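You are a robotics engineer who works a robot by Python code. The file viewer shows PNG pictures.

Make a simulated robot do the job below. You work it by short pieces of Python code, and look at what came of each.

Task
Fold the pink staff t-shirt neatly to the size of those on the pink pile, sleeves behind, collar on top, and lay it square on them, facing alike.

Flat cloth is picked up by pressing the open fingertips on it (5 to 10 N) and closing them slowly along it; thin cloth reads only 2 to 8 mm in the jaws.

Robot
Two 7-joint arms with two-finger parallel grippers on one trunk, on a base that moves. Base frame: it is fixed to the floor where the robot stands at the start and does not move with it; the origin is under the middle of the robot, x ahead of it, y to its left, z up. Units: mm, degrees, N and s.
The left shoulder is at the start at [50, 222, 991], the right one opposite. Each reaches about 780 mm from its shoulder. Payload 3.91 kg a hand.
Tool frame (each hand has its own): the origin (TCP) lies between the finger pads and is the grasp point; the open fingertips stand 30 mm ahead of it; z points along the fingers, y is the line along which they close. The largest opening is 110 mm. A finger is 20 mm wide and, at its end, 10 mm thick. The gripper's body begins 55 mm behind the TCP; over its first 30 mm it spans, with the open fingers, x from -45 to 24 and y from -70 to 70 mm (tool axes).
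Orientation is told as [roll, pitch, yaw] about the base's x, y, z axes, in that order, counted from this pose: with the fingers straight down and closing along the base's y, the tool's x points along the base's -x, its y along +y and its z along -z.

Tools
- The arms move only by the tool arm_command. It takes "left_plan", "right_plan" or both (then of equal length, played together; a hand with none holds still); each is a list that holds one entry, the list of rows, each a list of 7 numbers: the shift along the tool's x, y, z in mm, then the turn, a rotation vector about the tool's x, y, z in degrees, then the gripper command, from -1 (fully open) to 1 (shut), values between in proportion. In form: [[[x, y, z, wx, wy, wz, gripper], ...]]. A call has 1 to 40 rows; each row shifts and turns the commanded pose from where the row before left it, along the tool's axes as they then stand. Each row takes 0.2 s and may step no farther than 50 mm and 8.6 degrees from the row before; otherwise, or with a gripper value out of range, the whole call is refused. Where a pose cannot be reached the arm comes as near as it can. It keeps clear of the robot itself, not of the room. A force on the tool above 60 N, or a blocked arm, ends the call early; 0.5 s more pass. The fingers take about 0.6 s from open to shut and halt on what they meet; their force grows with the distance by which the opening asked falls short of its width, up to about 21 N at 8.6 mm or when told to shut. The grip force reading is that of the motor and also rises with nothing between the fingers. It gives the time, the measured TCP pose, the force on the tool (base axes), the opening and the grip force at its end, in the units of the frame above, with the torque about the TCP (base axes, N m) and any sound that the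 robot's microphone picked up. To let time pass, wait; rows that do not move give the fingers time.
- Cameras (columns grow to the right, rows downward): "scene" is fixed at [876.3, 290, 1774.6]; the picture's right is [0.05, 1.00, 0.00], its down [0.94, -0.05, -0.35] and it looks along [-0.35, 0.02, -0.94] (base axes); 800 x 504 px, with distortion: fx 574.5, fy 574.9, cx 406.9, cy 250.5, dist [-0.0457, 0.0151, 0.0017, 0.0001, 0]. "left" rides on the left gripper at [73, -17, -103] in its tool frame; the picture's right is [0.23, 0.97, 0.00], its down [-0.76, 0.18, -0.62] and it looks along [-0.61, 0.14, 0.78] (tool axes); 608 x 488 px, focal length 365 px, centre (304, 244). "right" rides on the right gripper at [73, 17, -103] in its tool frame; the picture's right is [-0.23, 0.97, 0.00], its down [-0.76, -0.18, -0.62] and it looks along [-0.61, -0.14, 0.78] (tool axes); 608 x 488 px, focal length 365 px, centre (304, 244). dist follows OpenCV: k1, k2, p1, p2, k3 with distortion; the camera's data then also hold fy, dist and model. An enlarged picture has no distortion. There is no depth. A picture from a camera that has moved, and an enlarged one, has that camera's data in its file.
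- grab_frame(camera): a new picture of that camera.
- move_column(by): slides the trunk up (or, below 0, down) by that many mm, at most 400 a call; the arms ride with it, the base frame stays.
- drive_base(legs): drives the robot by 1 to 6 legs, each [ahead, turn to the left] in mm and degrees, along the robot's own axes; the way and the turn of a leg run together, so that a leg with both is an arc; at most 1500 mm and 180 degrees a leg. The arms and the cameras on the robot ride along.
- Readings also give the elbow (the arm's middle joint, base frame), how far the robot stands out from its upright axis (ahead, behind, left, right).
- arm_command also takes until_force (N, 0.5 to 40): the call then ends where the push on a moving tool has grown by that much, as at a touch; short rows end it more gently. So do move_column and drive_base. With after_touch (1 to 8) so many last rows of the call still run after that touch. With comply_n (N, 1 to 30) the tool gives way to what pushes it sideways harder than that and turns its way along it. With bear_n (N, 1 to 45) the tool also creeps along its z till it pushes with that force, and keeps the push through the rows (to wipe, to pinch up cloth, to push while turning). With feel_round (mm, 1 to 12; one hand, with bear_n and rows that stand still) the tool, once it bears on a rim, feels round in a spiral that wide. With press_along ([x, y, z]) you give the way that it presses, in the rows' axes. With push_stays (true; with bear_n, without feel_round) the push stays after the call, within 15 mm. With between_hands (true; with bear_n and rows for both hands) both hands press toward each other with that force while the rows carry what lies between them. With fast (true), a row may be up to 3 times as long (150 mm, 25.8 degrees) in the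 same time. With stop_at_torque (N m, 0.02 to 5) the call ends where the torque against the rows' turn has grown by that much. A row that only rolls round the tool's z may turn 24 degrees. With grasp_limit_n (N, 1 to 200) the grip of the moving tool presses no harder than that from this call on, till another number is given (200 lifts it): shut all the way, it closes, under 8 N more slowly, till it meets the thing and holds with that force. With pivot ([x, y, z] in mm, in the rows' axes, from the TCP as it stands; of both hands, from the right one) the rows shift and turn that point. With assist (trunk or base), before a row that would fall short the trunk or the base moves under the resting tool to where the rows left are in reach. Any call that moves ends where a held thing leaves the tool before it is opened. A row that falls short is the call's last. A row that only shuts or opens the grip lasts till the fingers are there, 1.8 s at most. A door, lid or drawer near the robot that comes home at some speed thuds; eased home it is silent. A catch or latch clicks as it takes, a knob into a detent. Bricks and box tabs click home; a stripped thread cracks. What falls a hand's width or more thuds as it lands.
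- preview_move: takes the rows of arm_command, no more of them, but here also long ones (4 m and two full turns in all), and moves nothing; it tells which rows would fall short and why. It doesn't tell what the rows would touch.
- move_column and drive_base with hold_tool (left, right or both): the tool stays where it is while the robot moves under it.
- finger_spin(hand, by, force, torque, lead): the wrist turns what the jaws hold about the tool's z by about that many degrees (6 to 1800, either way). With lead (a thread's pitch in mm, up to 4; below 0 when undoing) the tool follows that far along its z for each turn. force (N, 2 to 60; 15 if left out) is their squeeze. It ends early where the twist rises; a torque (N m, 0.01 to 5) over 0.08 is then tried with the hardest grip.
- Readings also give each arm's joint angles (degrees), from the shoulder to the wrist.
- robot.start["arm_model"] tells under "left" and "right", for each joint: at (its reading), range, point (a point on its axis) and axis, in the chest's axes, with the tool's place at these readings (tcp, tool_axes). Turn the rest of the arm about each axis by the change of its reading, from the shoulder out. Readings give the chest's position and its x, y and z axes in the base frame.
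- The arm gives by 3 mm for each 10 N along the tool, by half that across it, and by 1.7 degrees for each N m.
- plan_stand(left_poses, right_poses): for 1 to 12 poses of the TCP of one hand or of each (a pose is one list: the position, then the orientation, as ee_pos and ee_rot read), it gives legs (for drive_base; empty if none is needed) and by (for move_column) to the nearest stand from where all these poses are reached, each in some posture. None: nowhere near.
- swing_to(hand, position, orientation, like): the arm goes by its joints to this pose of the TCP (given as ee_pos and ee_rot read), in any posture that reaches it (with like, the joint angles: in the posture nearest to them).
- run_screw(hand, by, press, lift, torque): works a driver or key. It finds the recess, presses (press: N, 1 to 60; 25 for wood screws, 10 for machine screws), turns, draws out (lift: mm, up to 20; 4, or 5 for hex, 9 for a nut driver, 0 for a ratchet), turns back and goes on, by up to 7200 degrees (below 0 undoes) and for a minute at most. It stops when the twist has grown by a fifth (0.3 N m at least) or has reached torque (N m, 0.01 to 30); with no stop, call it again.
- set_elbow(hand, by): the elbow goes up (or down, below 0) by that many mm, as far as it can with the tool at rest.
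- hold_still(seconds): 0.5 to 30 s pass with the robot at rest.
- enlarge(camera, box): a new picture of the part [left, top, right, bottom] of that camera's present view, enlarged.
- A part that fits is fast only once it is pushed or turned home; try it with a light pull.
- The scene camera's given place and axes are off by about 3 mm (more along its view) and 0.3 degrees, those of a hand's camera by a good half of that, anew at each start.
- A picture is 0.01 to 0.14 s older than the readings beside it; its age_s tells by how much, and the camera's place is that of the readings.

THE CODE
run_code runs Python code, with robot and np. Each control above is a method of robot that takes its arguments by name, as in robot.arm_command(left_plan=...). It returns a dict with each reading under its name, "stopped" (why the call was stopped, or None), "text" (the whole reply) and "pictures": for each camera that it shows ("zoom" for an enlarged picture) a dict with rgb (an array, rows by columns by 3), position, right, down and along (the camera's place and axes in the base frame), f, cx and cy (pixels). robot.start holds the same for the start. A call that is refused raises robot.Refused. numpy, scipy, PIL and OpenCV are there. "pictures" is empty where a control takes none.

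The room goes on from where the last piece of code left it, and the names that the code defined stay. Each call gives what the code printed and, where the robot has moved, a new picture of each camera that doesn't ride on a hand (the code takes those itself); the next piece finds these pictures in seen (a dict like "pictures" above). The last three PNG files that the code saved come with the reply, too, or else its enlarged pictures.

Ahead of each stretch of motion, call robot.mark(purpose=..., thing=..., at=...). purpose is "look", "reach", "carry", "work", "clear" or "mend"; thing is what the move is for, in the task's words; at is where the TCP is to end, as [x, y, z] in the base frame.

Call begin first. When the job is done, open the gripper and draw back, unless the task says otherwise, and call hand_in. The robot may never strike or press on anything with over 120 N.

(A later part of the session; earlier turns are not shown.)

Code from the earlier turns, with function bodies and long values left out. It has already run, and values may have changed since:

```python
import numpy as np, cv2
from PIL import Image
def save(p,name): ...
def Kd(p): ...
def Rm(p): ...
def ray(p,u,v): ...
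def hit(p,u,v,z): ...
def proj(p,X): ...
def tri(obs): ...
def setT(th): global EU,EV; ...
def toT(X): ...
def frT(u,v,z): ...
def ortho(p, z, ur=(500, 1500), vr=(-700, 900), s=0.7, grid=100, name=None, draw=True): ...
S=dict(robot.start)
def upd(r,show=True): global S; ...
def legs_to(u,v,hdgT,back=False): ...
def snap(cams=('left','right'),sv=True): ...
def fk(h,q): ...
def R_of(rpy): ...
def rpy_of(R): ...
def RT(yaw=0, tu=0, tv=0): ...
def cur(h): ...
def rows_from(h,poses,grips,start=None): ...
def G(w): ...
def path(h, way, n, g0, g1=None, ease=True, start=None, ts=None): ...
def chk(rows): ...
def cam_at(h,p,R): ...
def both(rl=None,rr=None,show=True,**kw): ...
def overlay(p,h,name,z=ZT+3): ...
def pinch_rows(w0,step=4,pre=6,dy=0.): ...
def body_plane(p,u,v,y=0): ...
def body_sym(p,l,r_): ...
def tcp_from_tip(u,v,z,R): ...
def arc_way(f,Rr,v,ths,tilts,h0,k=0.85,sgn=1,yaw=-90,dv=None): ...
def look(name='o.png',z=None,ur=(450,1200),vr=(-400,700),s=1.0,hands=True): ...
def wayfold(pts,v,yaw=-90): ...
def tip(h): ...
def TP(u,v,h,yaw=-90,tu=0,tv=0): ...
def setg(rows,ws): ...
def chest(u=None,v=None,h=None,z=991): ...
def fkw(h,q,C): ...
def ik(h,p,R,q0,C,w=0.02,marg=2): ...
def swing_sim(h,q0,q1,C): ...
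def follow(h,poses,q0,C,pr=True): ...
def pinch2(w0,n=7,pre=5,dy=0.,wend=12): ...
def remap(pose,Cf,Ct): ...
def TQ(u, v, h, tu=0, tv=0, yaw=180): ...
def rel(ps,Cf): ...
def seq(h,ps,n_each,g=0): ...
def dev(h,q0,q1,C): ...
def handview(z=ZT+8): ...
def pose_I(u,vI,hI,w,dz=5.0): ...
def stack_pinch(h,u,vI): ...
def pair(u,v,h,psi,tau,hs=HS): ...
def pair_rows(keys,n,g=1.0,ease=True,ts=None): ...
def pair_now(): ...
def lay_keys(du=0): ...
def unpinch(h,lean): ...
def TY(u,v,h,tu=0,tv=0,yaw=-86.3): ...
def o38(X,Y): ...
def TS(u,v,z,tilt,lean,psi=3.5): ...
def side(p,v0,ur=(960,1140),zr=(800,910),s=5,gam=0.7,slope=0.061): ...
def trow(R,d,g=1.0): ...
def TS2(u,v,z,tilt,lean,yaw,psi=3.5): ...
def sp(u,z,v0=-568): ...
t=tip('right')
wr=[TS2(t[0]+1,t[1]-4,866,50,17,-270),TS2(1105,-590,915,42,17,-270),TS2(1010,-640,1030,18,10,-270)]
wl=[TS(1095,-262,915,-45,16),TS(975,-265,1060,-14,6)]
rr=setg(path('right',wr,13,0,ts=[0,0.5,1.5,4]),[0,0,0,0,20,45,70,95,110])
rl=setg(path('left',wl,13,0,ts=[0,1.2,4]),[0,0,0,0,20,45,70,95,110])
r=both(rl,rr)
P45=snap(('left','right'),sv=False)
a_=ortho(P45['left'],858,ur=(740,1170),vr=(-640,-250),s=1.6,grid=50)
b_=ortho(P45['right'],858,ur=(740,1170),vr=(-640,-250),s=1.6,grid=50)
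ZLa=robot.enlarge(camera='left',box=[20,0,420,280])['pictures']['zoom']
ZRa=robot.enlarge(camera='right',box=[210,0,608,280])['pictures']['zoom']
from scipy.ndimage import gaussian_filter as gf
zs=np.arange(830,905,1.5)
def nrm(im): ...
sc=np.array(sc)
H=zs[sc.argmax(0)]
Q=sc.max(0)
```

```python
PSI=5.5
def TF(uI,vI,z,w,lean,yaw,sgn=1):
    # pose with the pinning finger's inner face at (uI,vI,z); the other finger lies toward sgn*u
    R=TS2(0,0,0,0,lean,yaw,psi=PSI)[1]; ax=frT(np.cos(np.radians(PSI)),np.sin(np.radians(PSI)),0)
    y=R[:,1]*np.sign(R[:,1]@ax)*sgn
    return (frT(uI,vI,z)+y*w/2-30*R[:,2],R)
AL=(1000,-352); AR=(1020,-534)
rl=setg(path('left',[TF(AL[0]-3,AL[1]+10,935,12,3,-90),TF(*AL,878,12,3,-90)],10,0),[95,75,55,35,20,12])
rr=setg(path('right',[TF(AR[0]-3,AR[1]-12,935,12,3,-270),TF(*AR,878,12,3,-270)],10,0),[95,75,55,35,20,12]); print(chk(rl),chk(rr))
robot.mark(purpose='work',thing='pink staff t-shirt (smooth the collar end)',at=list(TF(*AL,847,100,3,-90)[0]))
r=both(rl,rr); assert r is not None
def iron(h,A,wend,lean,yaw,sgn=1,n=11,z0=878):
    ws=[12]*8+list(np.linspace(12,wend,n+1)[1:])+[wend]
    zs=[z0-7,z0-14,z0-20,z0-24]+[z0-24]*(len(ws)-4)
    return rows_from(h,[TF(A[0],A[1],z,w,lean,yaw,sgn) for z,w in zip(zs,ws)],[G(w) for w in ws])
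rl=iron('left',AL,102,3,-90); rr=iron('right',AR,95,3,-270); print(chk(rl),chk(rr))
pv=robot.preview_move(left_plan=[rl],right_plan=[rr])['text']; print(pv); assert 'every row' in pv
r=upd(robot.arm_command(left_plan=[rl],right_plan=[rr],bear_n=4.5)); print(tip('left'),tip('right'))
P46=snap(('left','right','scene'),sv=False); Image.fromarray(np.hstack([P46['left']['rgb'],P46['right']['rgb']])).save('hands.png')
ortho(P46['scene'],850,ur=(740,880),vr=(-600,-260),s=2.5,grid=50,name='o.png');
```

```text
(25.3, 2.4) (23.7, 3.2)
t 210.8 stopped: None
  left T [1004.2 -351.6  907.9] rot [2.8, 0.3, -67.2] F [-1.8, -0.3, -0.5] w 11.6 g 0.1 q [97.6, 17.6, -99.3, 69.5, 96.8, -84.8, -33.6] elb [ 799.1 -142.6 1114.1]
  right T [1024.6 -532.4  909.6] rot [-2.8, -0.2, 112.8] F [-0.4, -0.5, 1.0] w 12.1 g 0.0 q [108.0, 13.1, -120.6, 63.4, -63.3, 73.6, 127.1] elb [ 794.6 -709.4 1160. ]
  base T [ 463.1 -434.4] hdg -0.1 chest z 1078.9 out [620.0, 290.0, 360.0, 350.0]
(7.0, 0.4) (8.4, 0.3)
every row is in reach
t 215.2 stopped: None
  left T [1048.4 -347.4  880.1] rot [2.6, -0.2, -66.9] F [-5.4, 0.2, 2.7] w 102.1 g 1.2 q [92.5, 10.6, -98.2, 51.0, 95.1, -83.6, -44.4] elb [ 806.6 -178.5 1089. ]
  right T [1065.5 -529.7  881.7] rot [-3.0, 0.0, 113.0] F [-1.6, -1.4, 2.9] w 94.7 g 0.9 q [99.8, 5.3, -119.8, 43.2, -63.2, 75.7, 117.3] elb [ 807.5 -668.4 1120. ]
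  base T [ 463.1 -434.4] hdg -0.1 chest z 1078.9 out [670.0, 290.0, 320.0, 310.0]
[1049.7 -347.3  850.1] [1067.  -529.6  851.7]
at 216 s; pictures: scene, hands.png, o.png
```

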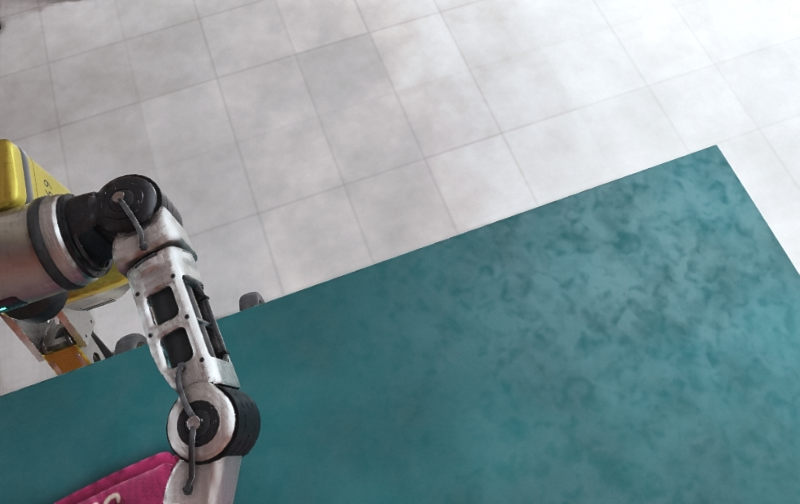

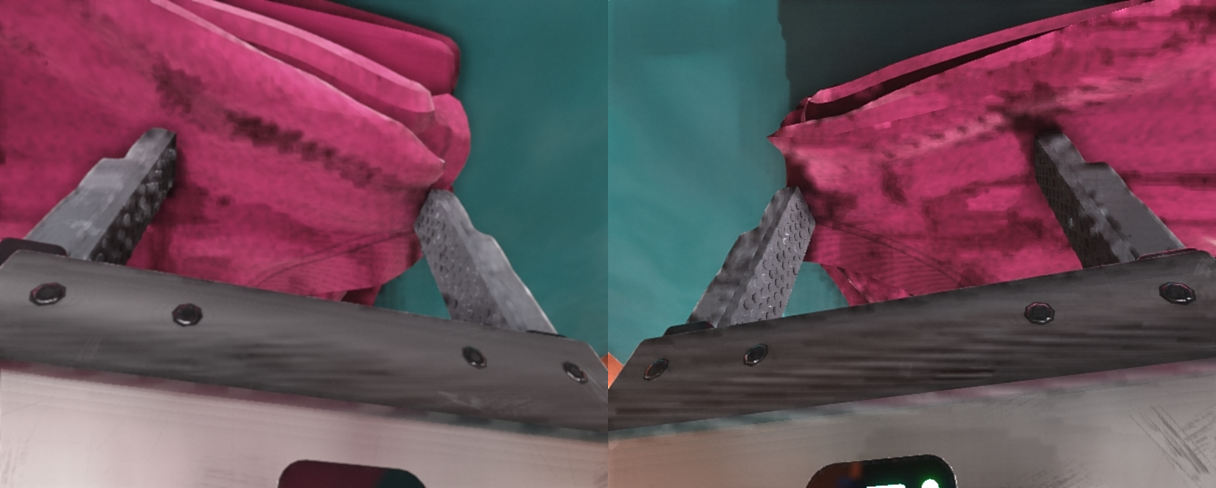

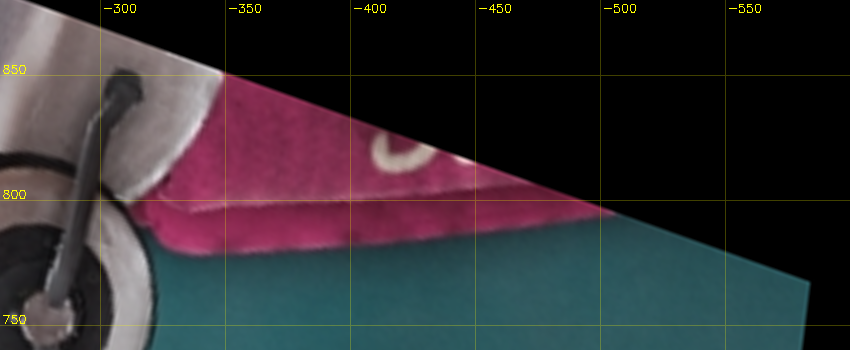

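```python
BL=(900,-372); BR=(915,-535)
def up(h,dz): p,R=cur(h); return (p+np.array([0,0,dz]),R)
wl=[up('left',35),TF(BL[0]+70,BL[1]+10,945,100,0,-90,-1)]; wr=[up('right',35),TF(BR[0]+70,BR[1]-5,945,95,0,-270,-1)]
rl=setg(path('left',wl,8,0,ts=[0,1,3]),[102]); rr=setg(path('right',wr,8,0,ts=[0,1,3]),[95]); print(chk(rl),chk(rr))
robot.mark(purpose='work',thing='pink staff t-shirt (smooth the fold end)',at=list(TF(*BL,850,108,0,-90,-1)[0]))
r=both(rl,rr); assert r is not None
P47=snap(('left','right','scene'),sv=False); Image.fromarray(np.hstack([P47['left']['rgb'],P47['right']['rgb']])).save('hands.png')
a_=ortho(P47['left'],862,ur=(740,1170),vr=(-640,-250),s=1.6,grid=50); b_=ortho(P47['right'],862,ur=(740,1170),vr=(-640,-250),s=1.6,grid=50)
Image.fromarray(np.hstack([a_,b_])).save('o.png')
```

```text
(35.2, 0.6) (34.8, 0.7)
t 217.8 stopped: None
  left T [ 920.5 -366.5  972.2] rot [0.7, 0.2, -66.9] F [-2.0, -0.4, 0.2] w 101.8 g 0.0 q [104.3, 23.7, -93.6, 89.8, 102.4, -92.2, -18.5] elb [ 783.4 -112.5 1147. ]
  right T [ 938.1 -544.7  973.3] rot [0.0, -0.1, 113.0] F [-0.4, -2.2, -1.3] w 94.6 g 0.0 q [120.5, 24.2, -117.9, 88.0, -61.2, 78.3, 138.5] elb [ 757.2 -764.8 1212. ]
  base T [ 463.1 -434.4] hdg -0.1 chest z 1078.6 out [540.0, 290.0, 380.0, 400.0]
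at 218 s; pictures: scene, hands.png, o.png
```

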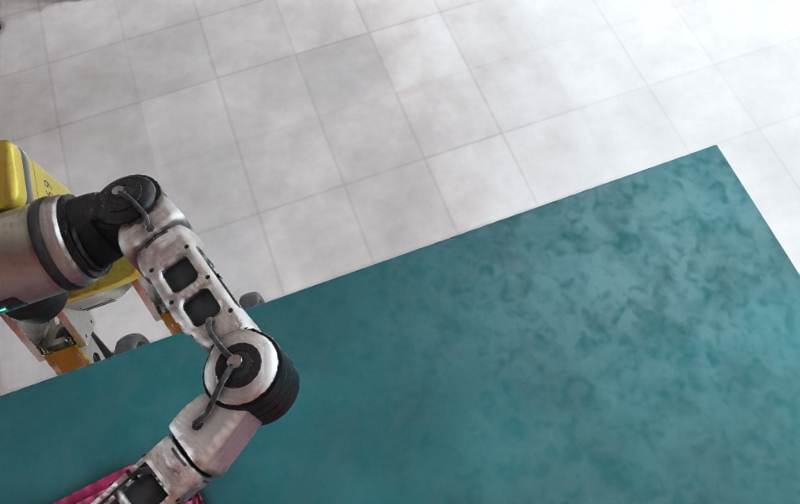

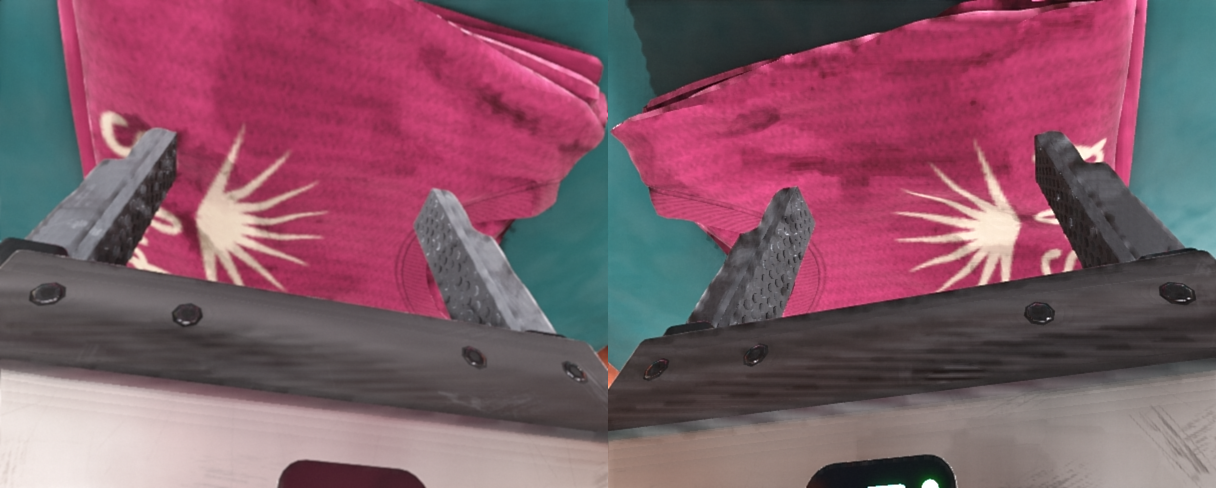

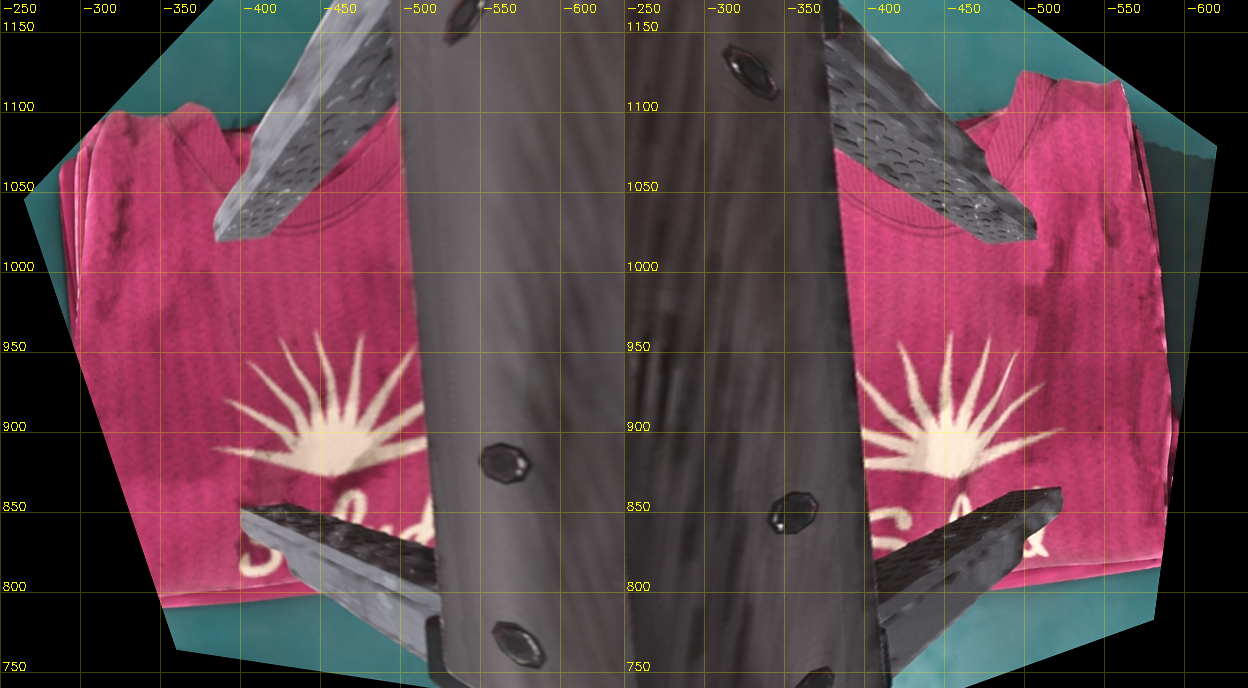

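```python
BL=(897,-375); BR=(915,-532)
rl=setg(path('left',[TF(*BL,886,12,0,-90,-1)],7,0),[85,65,45,25,12]); rr=setg(path('right',[TF(*BR,886,12,0,-270,-1)],7,0),[80,60,42,25,12]); print(chk(rl),chk(rr))
r=both(rl,rr,show=False); assert r is not None
rl=iron('left',BL,108,0,-90,-1,n=12,z0=886); rr=iron('right',BR,108,0,-270,-1,n=12,z0=886); print(chk(rl),chk(rr))
pv=robot.preview_move(left_plan=[rl],right_plan=[rr])['text']; print(pv); assert 'every row' in pv
r=upd(robot.arm_command(left_plan=[rl],right_plan=[rr],bear_n=4.5)); print(tip('left'),tip('right'))
P48=snap(('left','right','scene'),sv=False); Image.fromarray(np.hstack([P48['left']['rgb'],P48['right']['rgb']])).save('hands.png')
```

```text
(11.2, 0.1) (11.4, 0.0)
(7.0, 0.2) (7.0, 0.1)
every row is in reach
t 224.2 stopped: None
  left T [ 843.9 -380.3  878.1] rot [0.2, -0.1, -67.3] F [0.6, 1.7, 2.9] w 106.2 g 1.4 q [94.9, 26.5, -97.7, 109.4, 92.2, -83.3, -2.5] elb [ 785.4  -99.5 1100. ]
  right T [ 861.5 -537.4  882.6] rot [-0.4, 0.0, 113.2] F [-0.9, 1.5, 1.6] w 107.9 g 0.1 q [118.1, 26.6, -124.8, 110.1, -72.0, 62.7, 155.9] elb [ 759.7 -777.1 1198. ]
  base T [ 463.1 -434.4] hdg -0.1 chest z 1079.5 out [470.0, 290.0, 400.0, 410.0]
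[ 844.1 -380.3  848.1] [ 861.7 -537.4  852.6]
at 225 s; pictures: scene, hands.png
```

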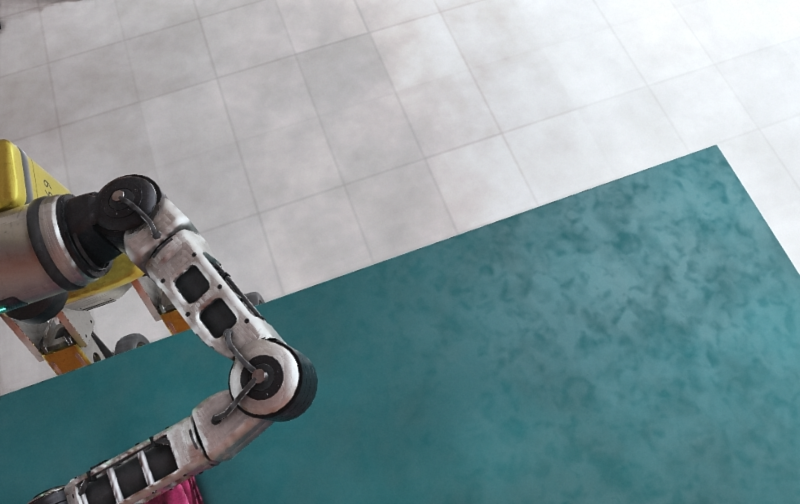

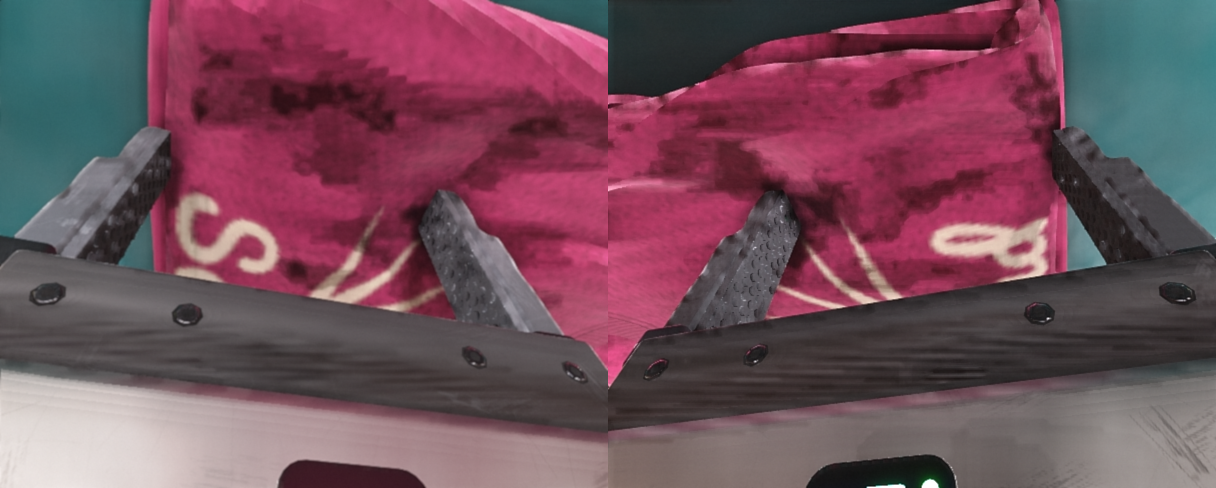

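```python
print({k:(v if not isinstance(v,(dict,str)) else type(v)) for k,v in S.items()})
print(cur('left'),cur('right'))
```

```text
{'stopped': None, 'text': <class 'str'>, 'time_s': 224.2, 'left_ee_pos': [919.2, -109.2, 878.1], 'left_ee_rot': [0.2, -0.1, -67.3], 'left_wrist_force': [0.6, 1.7, 2.9], 'left_moment': [0.06, -0.57, 0.2], 'left_width': 106.2, 'left_grasp_force': 1.4, 'left_joint angles': [94.9, 26.5, -97.7, 109.4, 92.2, -83.3, -2.5], 'left_elbow': [779.0, 141.0, 1100.0], 'right_ee_pos': [983.1, -253.8, 882.6], 'right_ee_rot': [-0.4, 0.0, 113.2], 'right_wrist_force': [-0.9, 1.5, 1.6], 'right_moment': [-0.04, -0.15, 0.16], 'right_width': 107.9, 'right_grasp_force': 0.1, 'right_joint angles': [118.1, 26.6, -124.8, 110.1, -72.0, 62.7, 155.9], 'right_elbow': [958.0, -513.0, 1198.0], 'trunk travel left (down, up)': [-322.0, 161.0], 'robot x, y, heading': [572.2, -275.2, 17.4], 'stands out': [470.0, 290.0, 400.0, 410.0], 'chest position': [571.5, -278.2, 1079.5], 'chest axes': [[0.9531, 0.3027, 0.0001], [-0.3027, 0.9531, 0.0], [-0.0001, 0.0, 1.0]], 'pictures': <class 'dict'>, 'arm_model': <class 'dict'>, "left joints allow a turn about the tool's z of": [170.0, -170.0], "right joints allow a turn about the tool's z of": [30.0, -330.0], 'left_mean force': [0.16, -1.51, 6.68], 'right_mean force': [-0.67, -1.88, 7.24], 'the trunk leant on something, up to 31 N': <class 'str'>, 'stops so far': 3, 'stopped in leg 1': <class 'str'>, 'stopped in leg 2': <class 'str'>}
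(array([ 919.2, -109.2,  878.1]), array([[-0.4,  0.9,  0. ],
       [ 0.9,  0.4, -0. ],
       [-0. ,  0. , -1. ]])) (array([ 983.1, -253.8,  882.6]), array([[ 0.4, -0.9,  0. ],
       [-0.9, -0.4,  0. ],
       [ 0. , -0. , -1. ]]))
at 225 s; pictures: none, as the robot has not moved
```

```python
eL=TS(930,-265,1050,-14,6); eR=TS2(960,-640,1030,18,10,-270)
rl=path('left',[up('left',40),eL],9,-1,-1)
rr=path('right',[up('right',40),eR],9,-1,-1)
print(chk(rl),chk(rr))
print(np.round(np.array(rl)[:3],1))
pv=robot.preview_move(left_plan=[rl],right_plan=[rr]); print(pv['text'])
if 'every row is in reach' in pv['text']:
    robot.mark(purpose='clear',thing='pink staff t-shirt on the pink pile',at=[float(x) for x in eL[0]])
    r=both(rl,rr)
    p=look('o.png',z=860,ur=(650,1250),vr=(-750,-150),s=1.4)
    print(tip('left'),tip('right'))
```

```text
(36.5, 2.5) (34.3, 3.3)
[[ -0.    0.1 -21.2   0.    0.    0.   -1. ]
 [  0.1   0.2 -24.6  -0.2  -0.4   0.1  -1. ]
 [  3.4   3.2 -26.8  -0.8  -2.    0.3  -1. ]]
every row is in reach
t 227.9 stopped: None
  left T [ 927.7 -258.  1077.3] rot [5.5, -13.8, -70.3] F [-0.8, -1.7, -0.3] w 110.0 g 0.1 q [107.2, 44.5, -79.5, 91.8, 107.7, -97.4, -35.2] elb [ 725.5  -19.9 1150. ]
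  right T [ 955.7 -649.5 1056.4] rot [-10.1, -17.7, 114.1] F [0.4, 1.1, -0.1] w 107.8 g 0.1 q [125.3, 48.1, -111.9, 88.4, -57.4, 78.3, 121.6] elb [ 690.3 -867.4 1196. ]
  base T [ 463.1 -434.5] hdg -0.1 chest z 1079.5 out [560.0, 290.0, 480.0, 500.0]
[ 930.8 -265.  1048.3] [ 959.9 -640.  1028.3]
at 228 s; pictures: scene, o.png, hands.png
```

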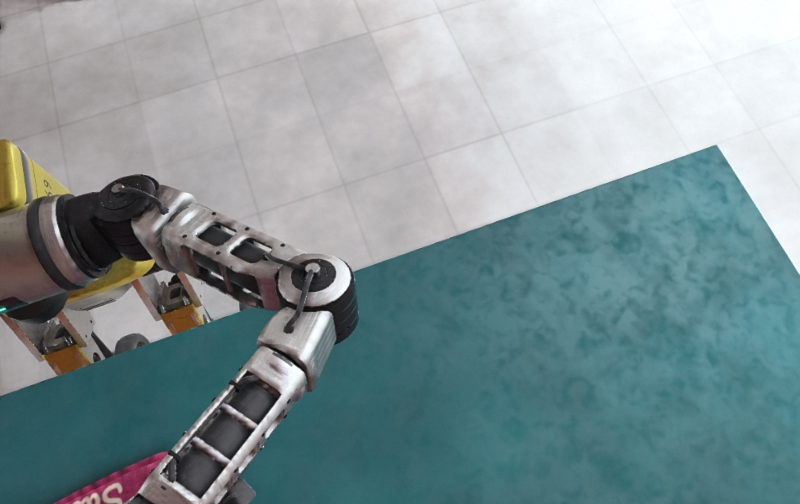

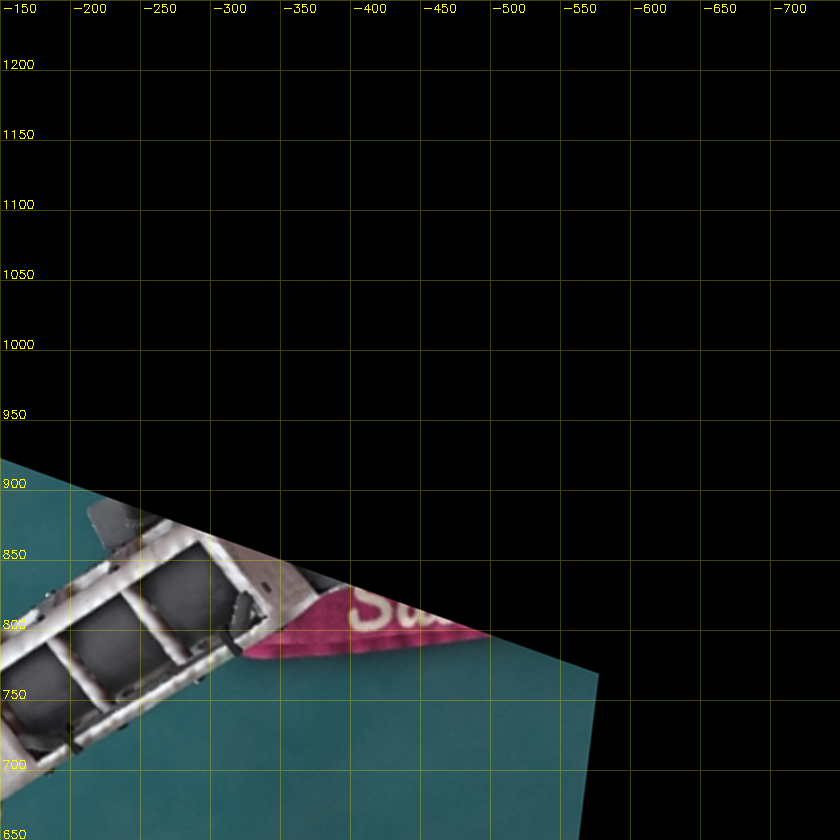

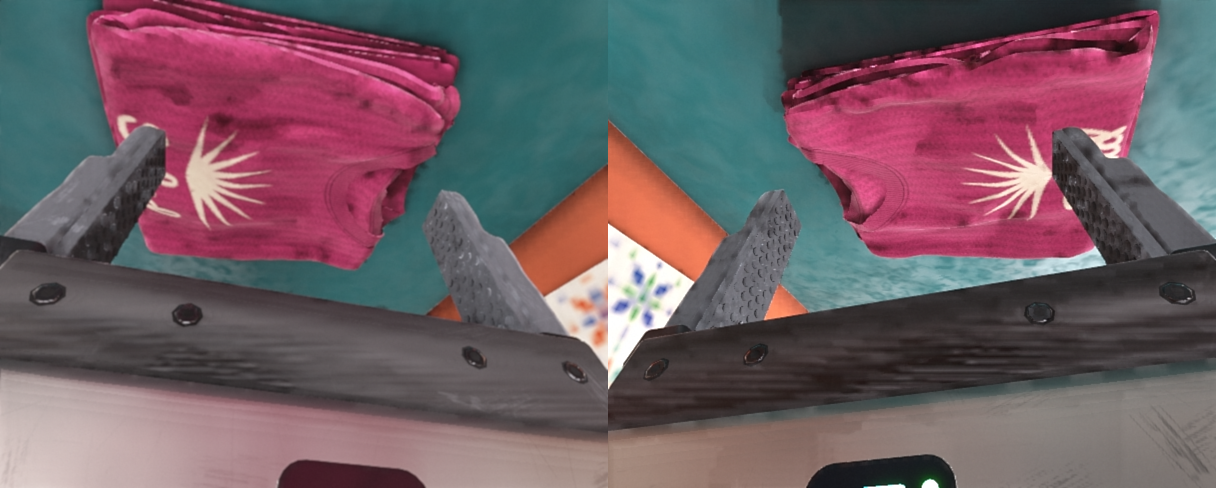

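```python
a=ortho(p['left'],862,ur=(720,1200),vr=(-680,-240),s=1.5,grid=50)
b=ortho(p['right'],862,ur=(720,1200),vr=(-680,-240),s=1.5,grid=50)
Image.fromarray(np.hstack([a,b])).save('o2.png')
zl=robot.enlarge(camera='left',box=[60,0,480,290])['pictures']['zoom']; save(zl,'zl.png')
zr=robot.enlarge(camera='right',box=[150,0,570,290])['pictures']['zoom']; save(zr,'zr.png')
print(toT(np.array(p['left']['position'])),toT(np.array(p['right']['position'])))
```

```text
[ 897.7 -164.7 1158.5] [ 932.6 -751.6 1128.8]
at 228 s; pictures: o2.png, zl.png, zr.png
```

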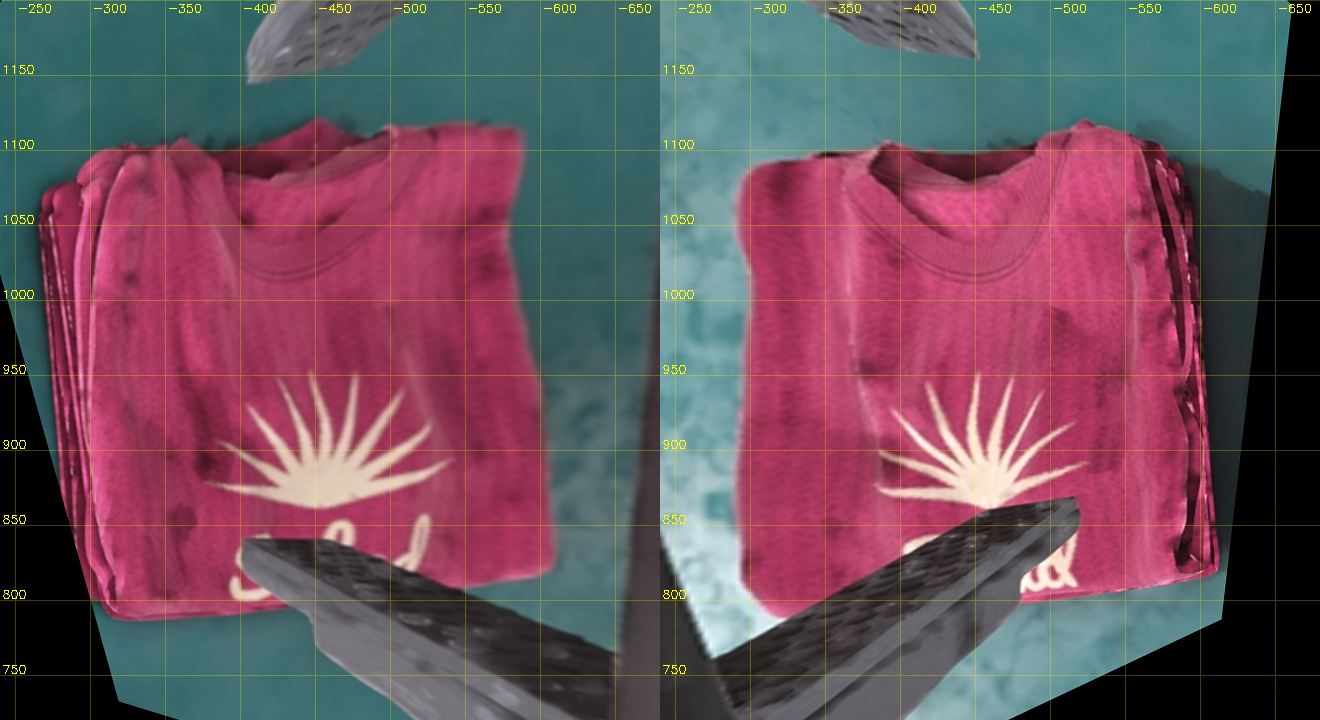

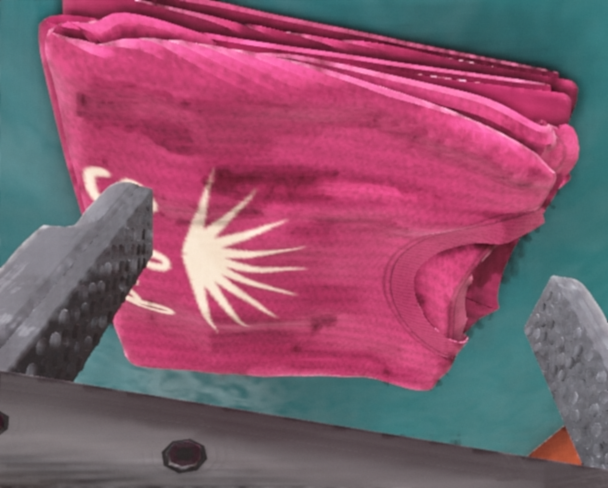

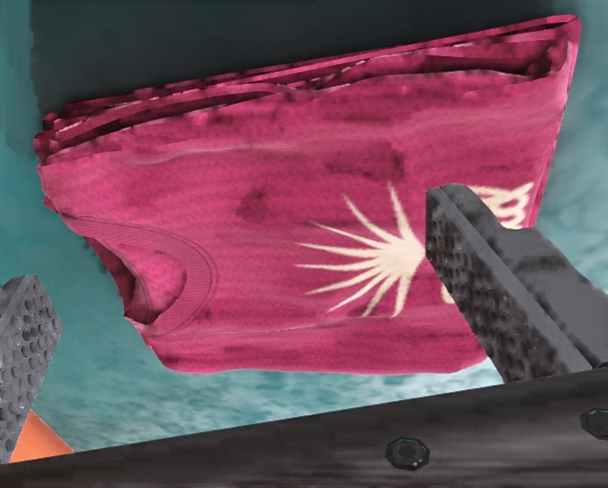

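Request:
hand_in()

```text
Handed in.
```

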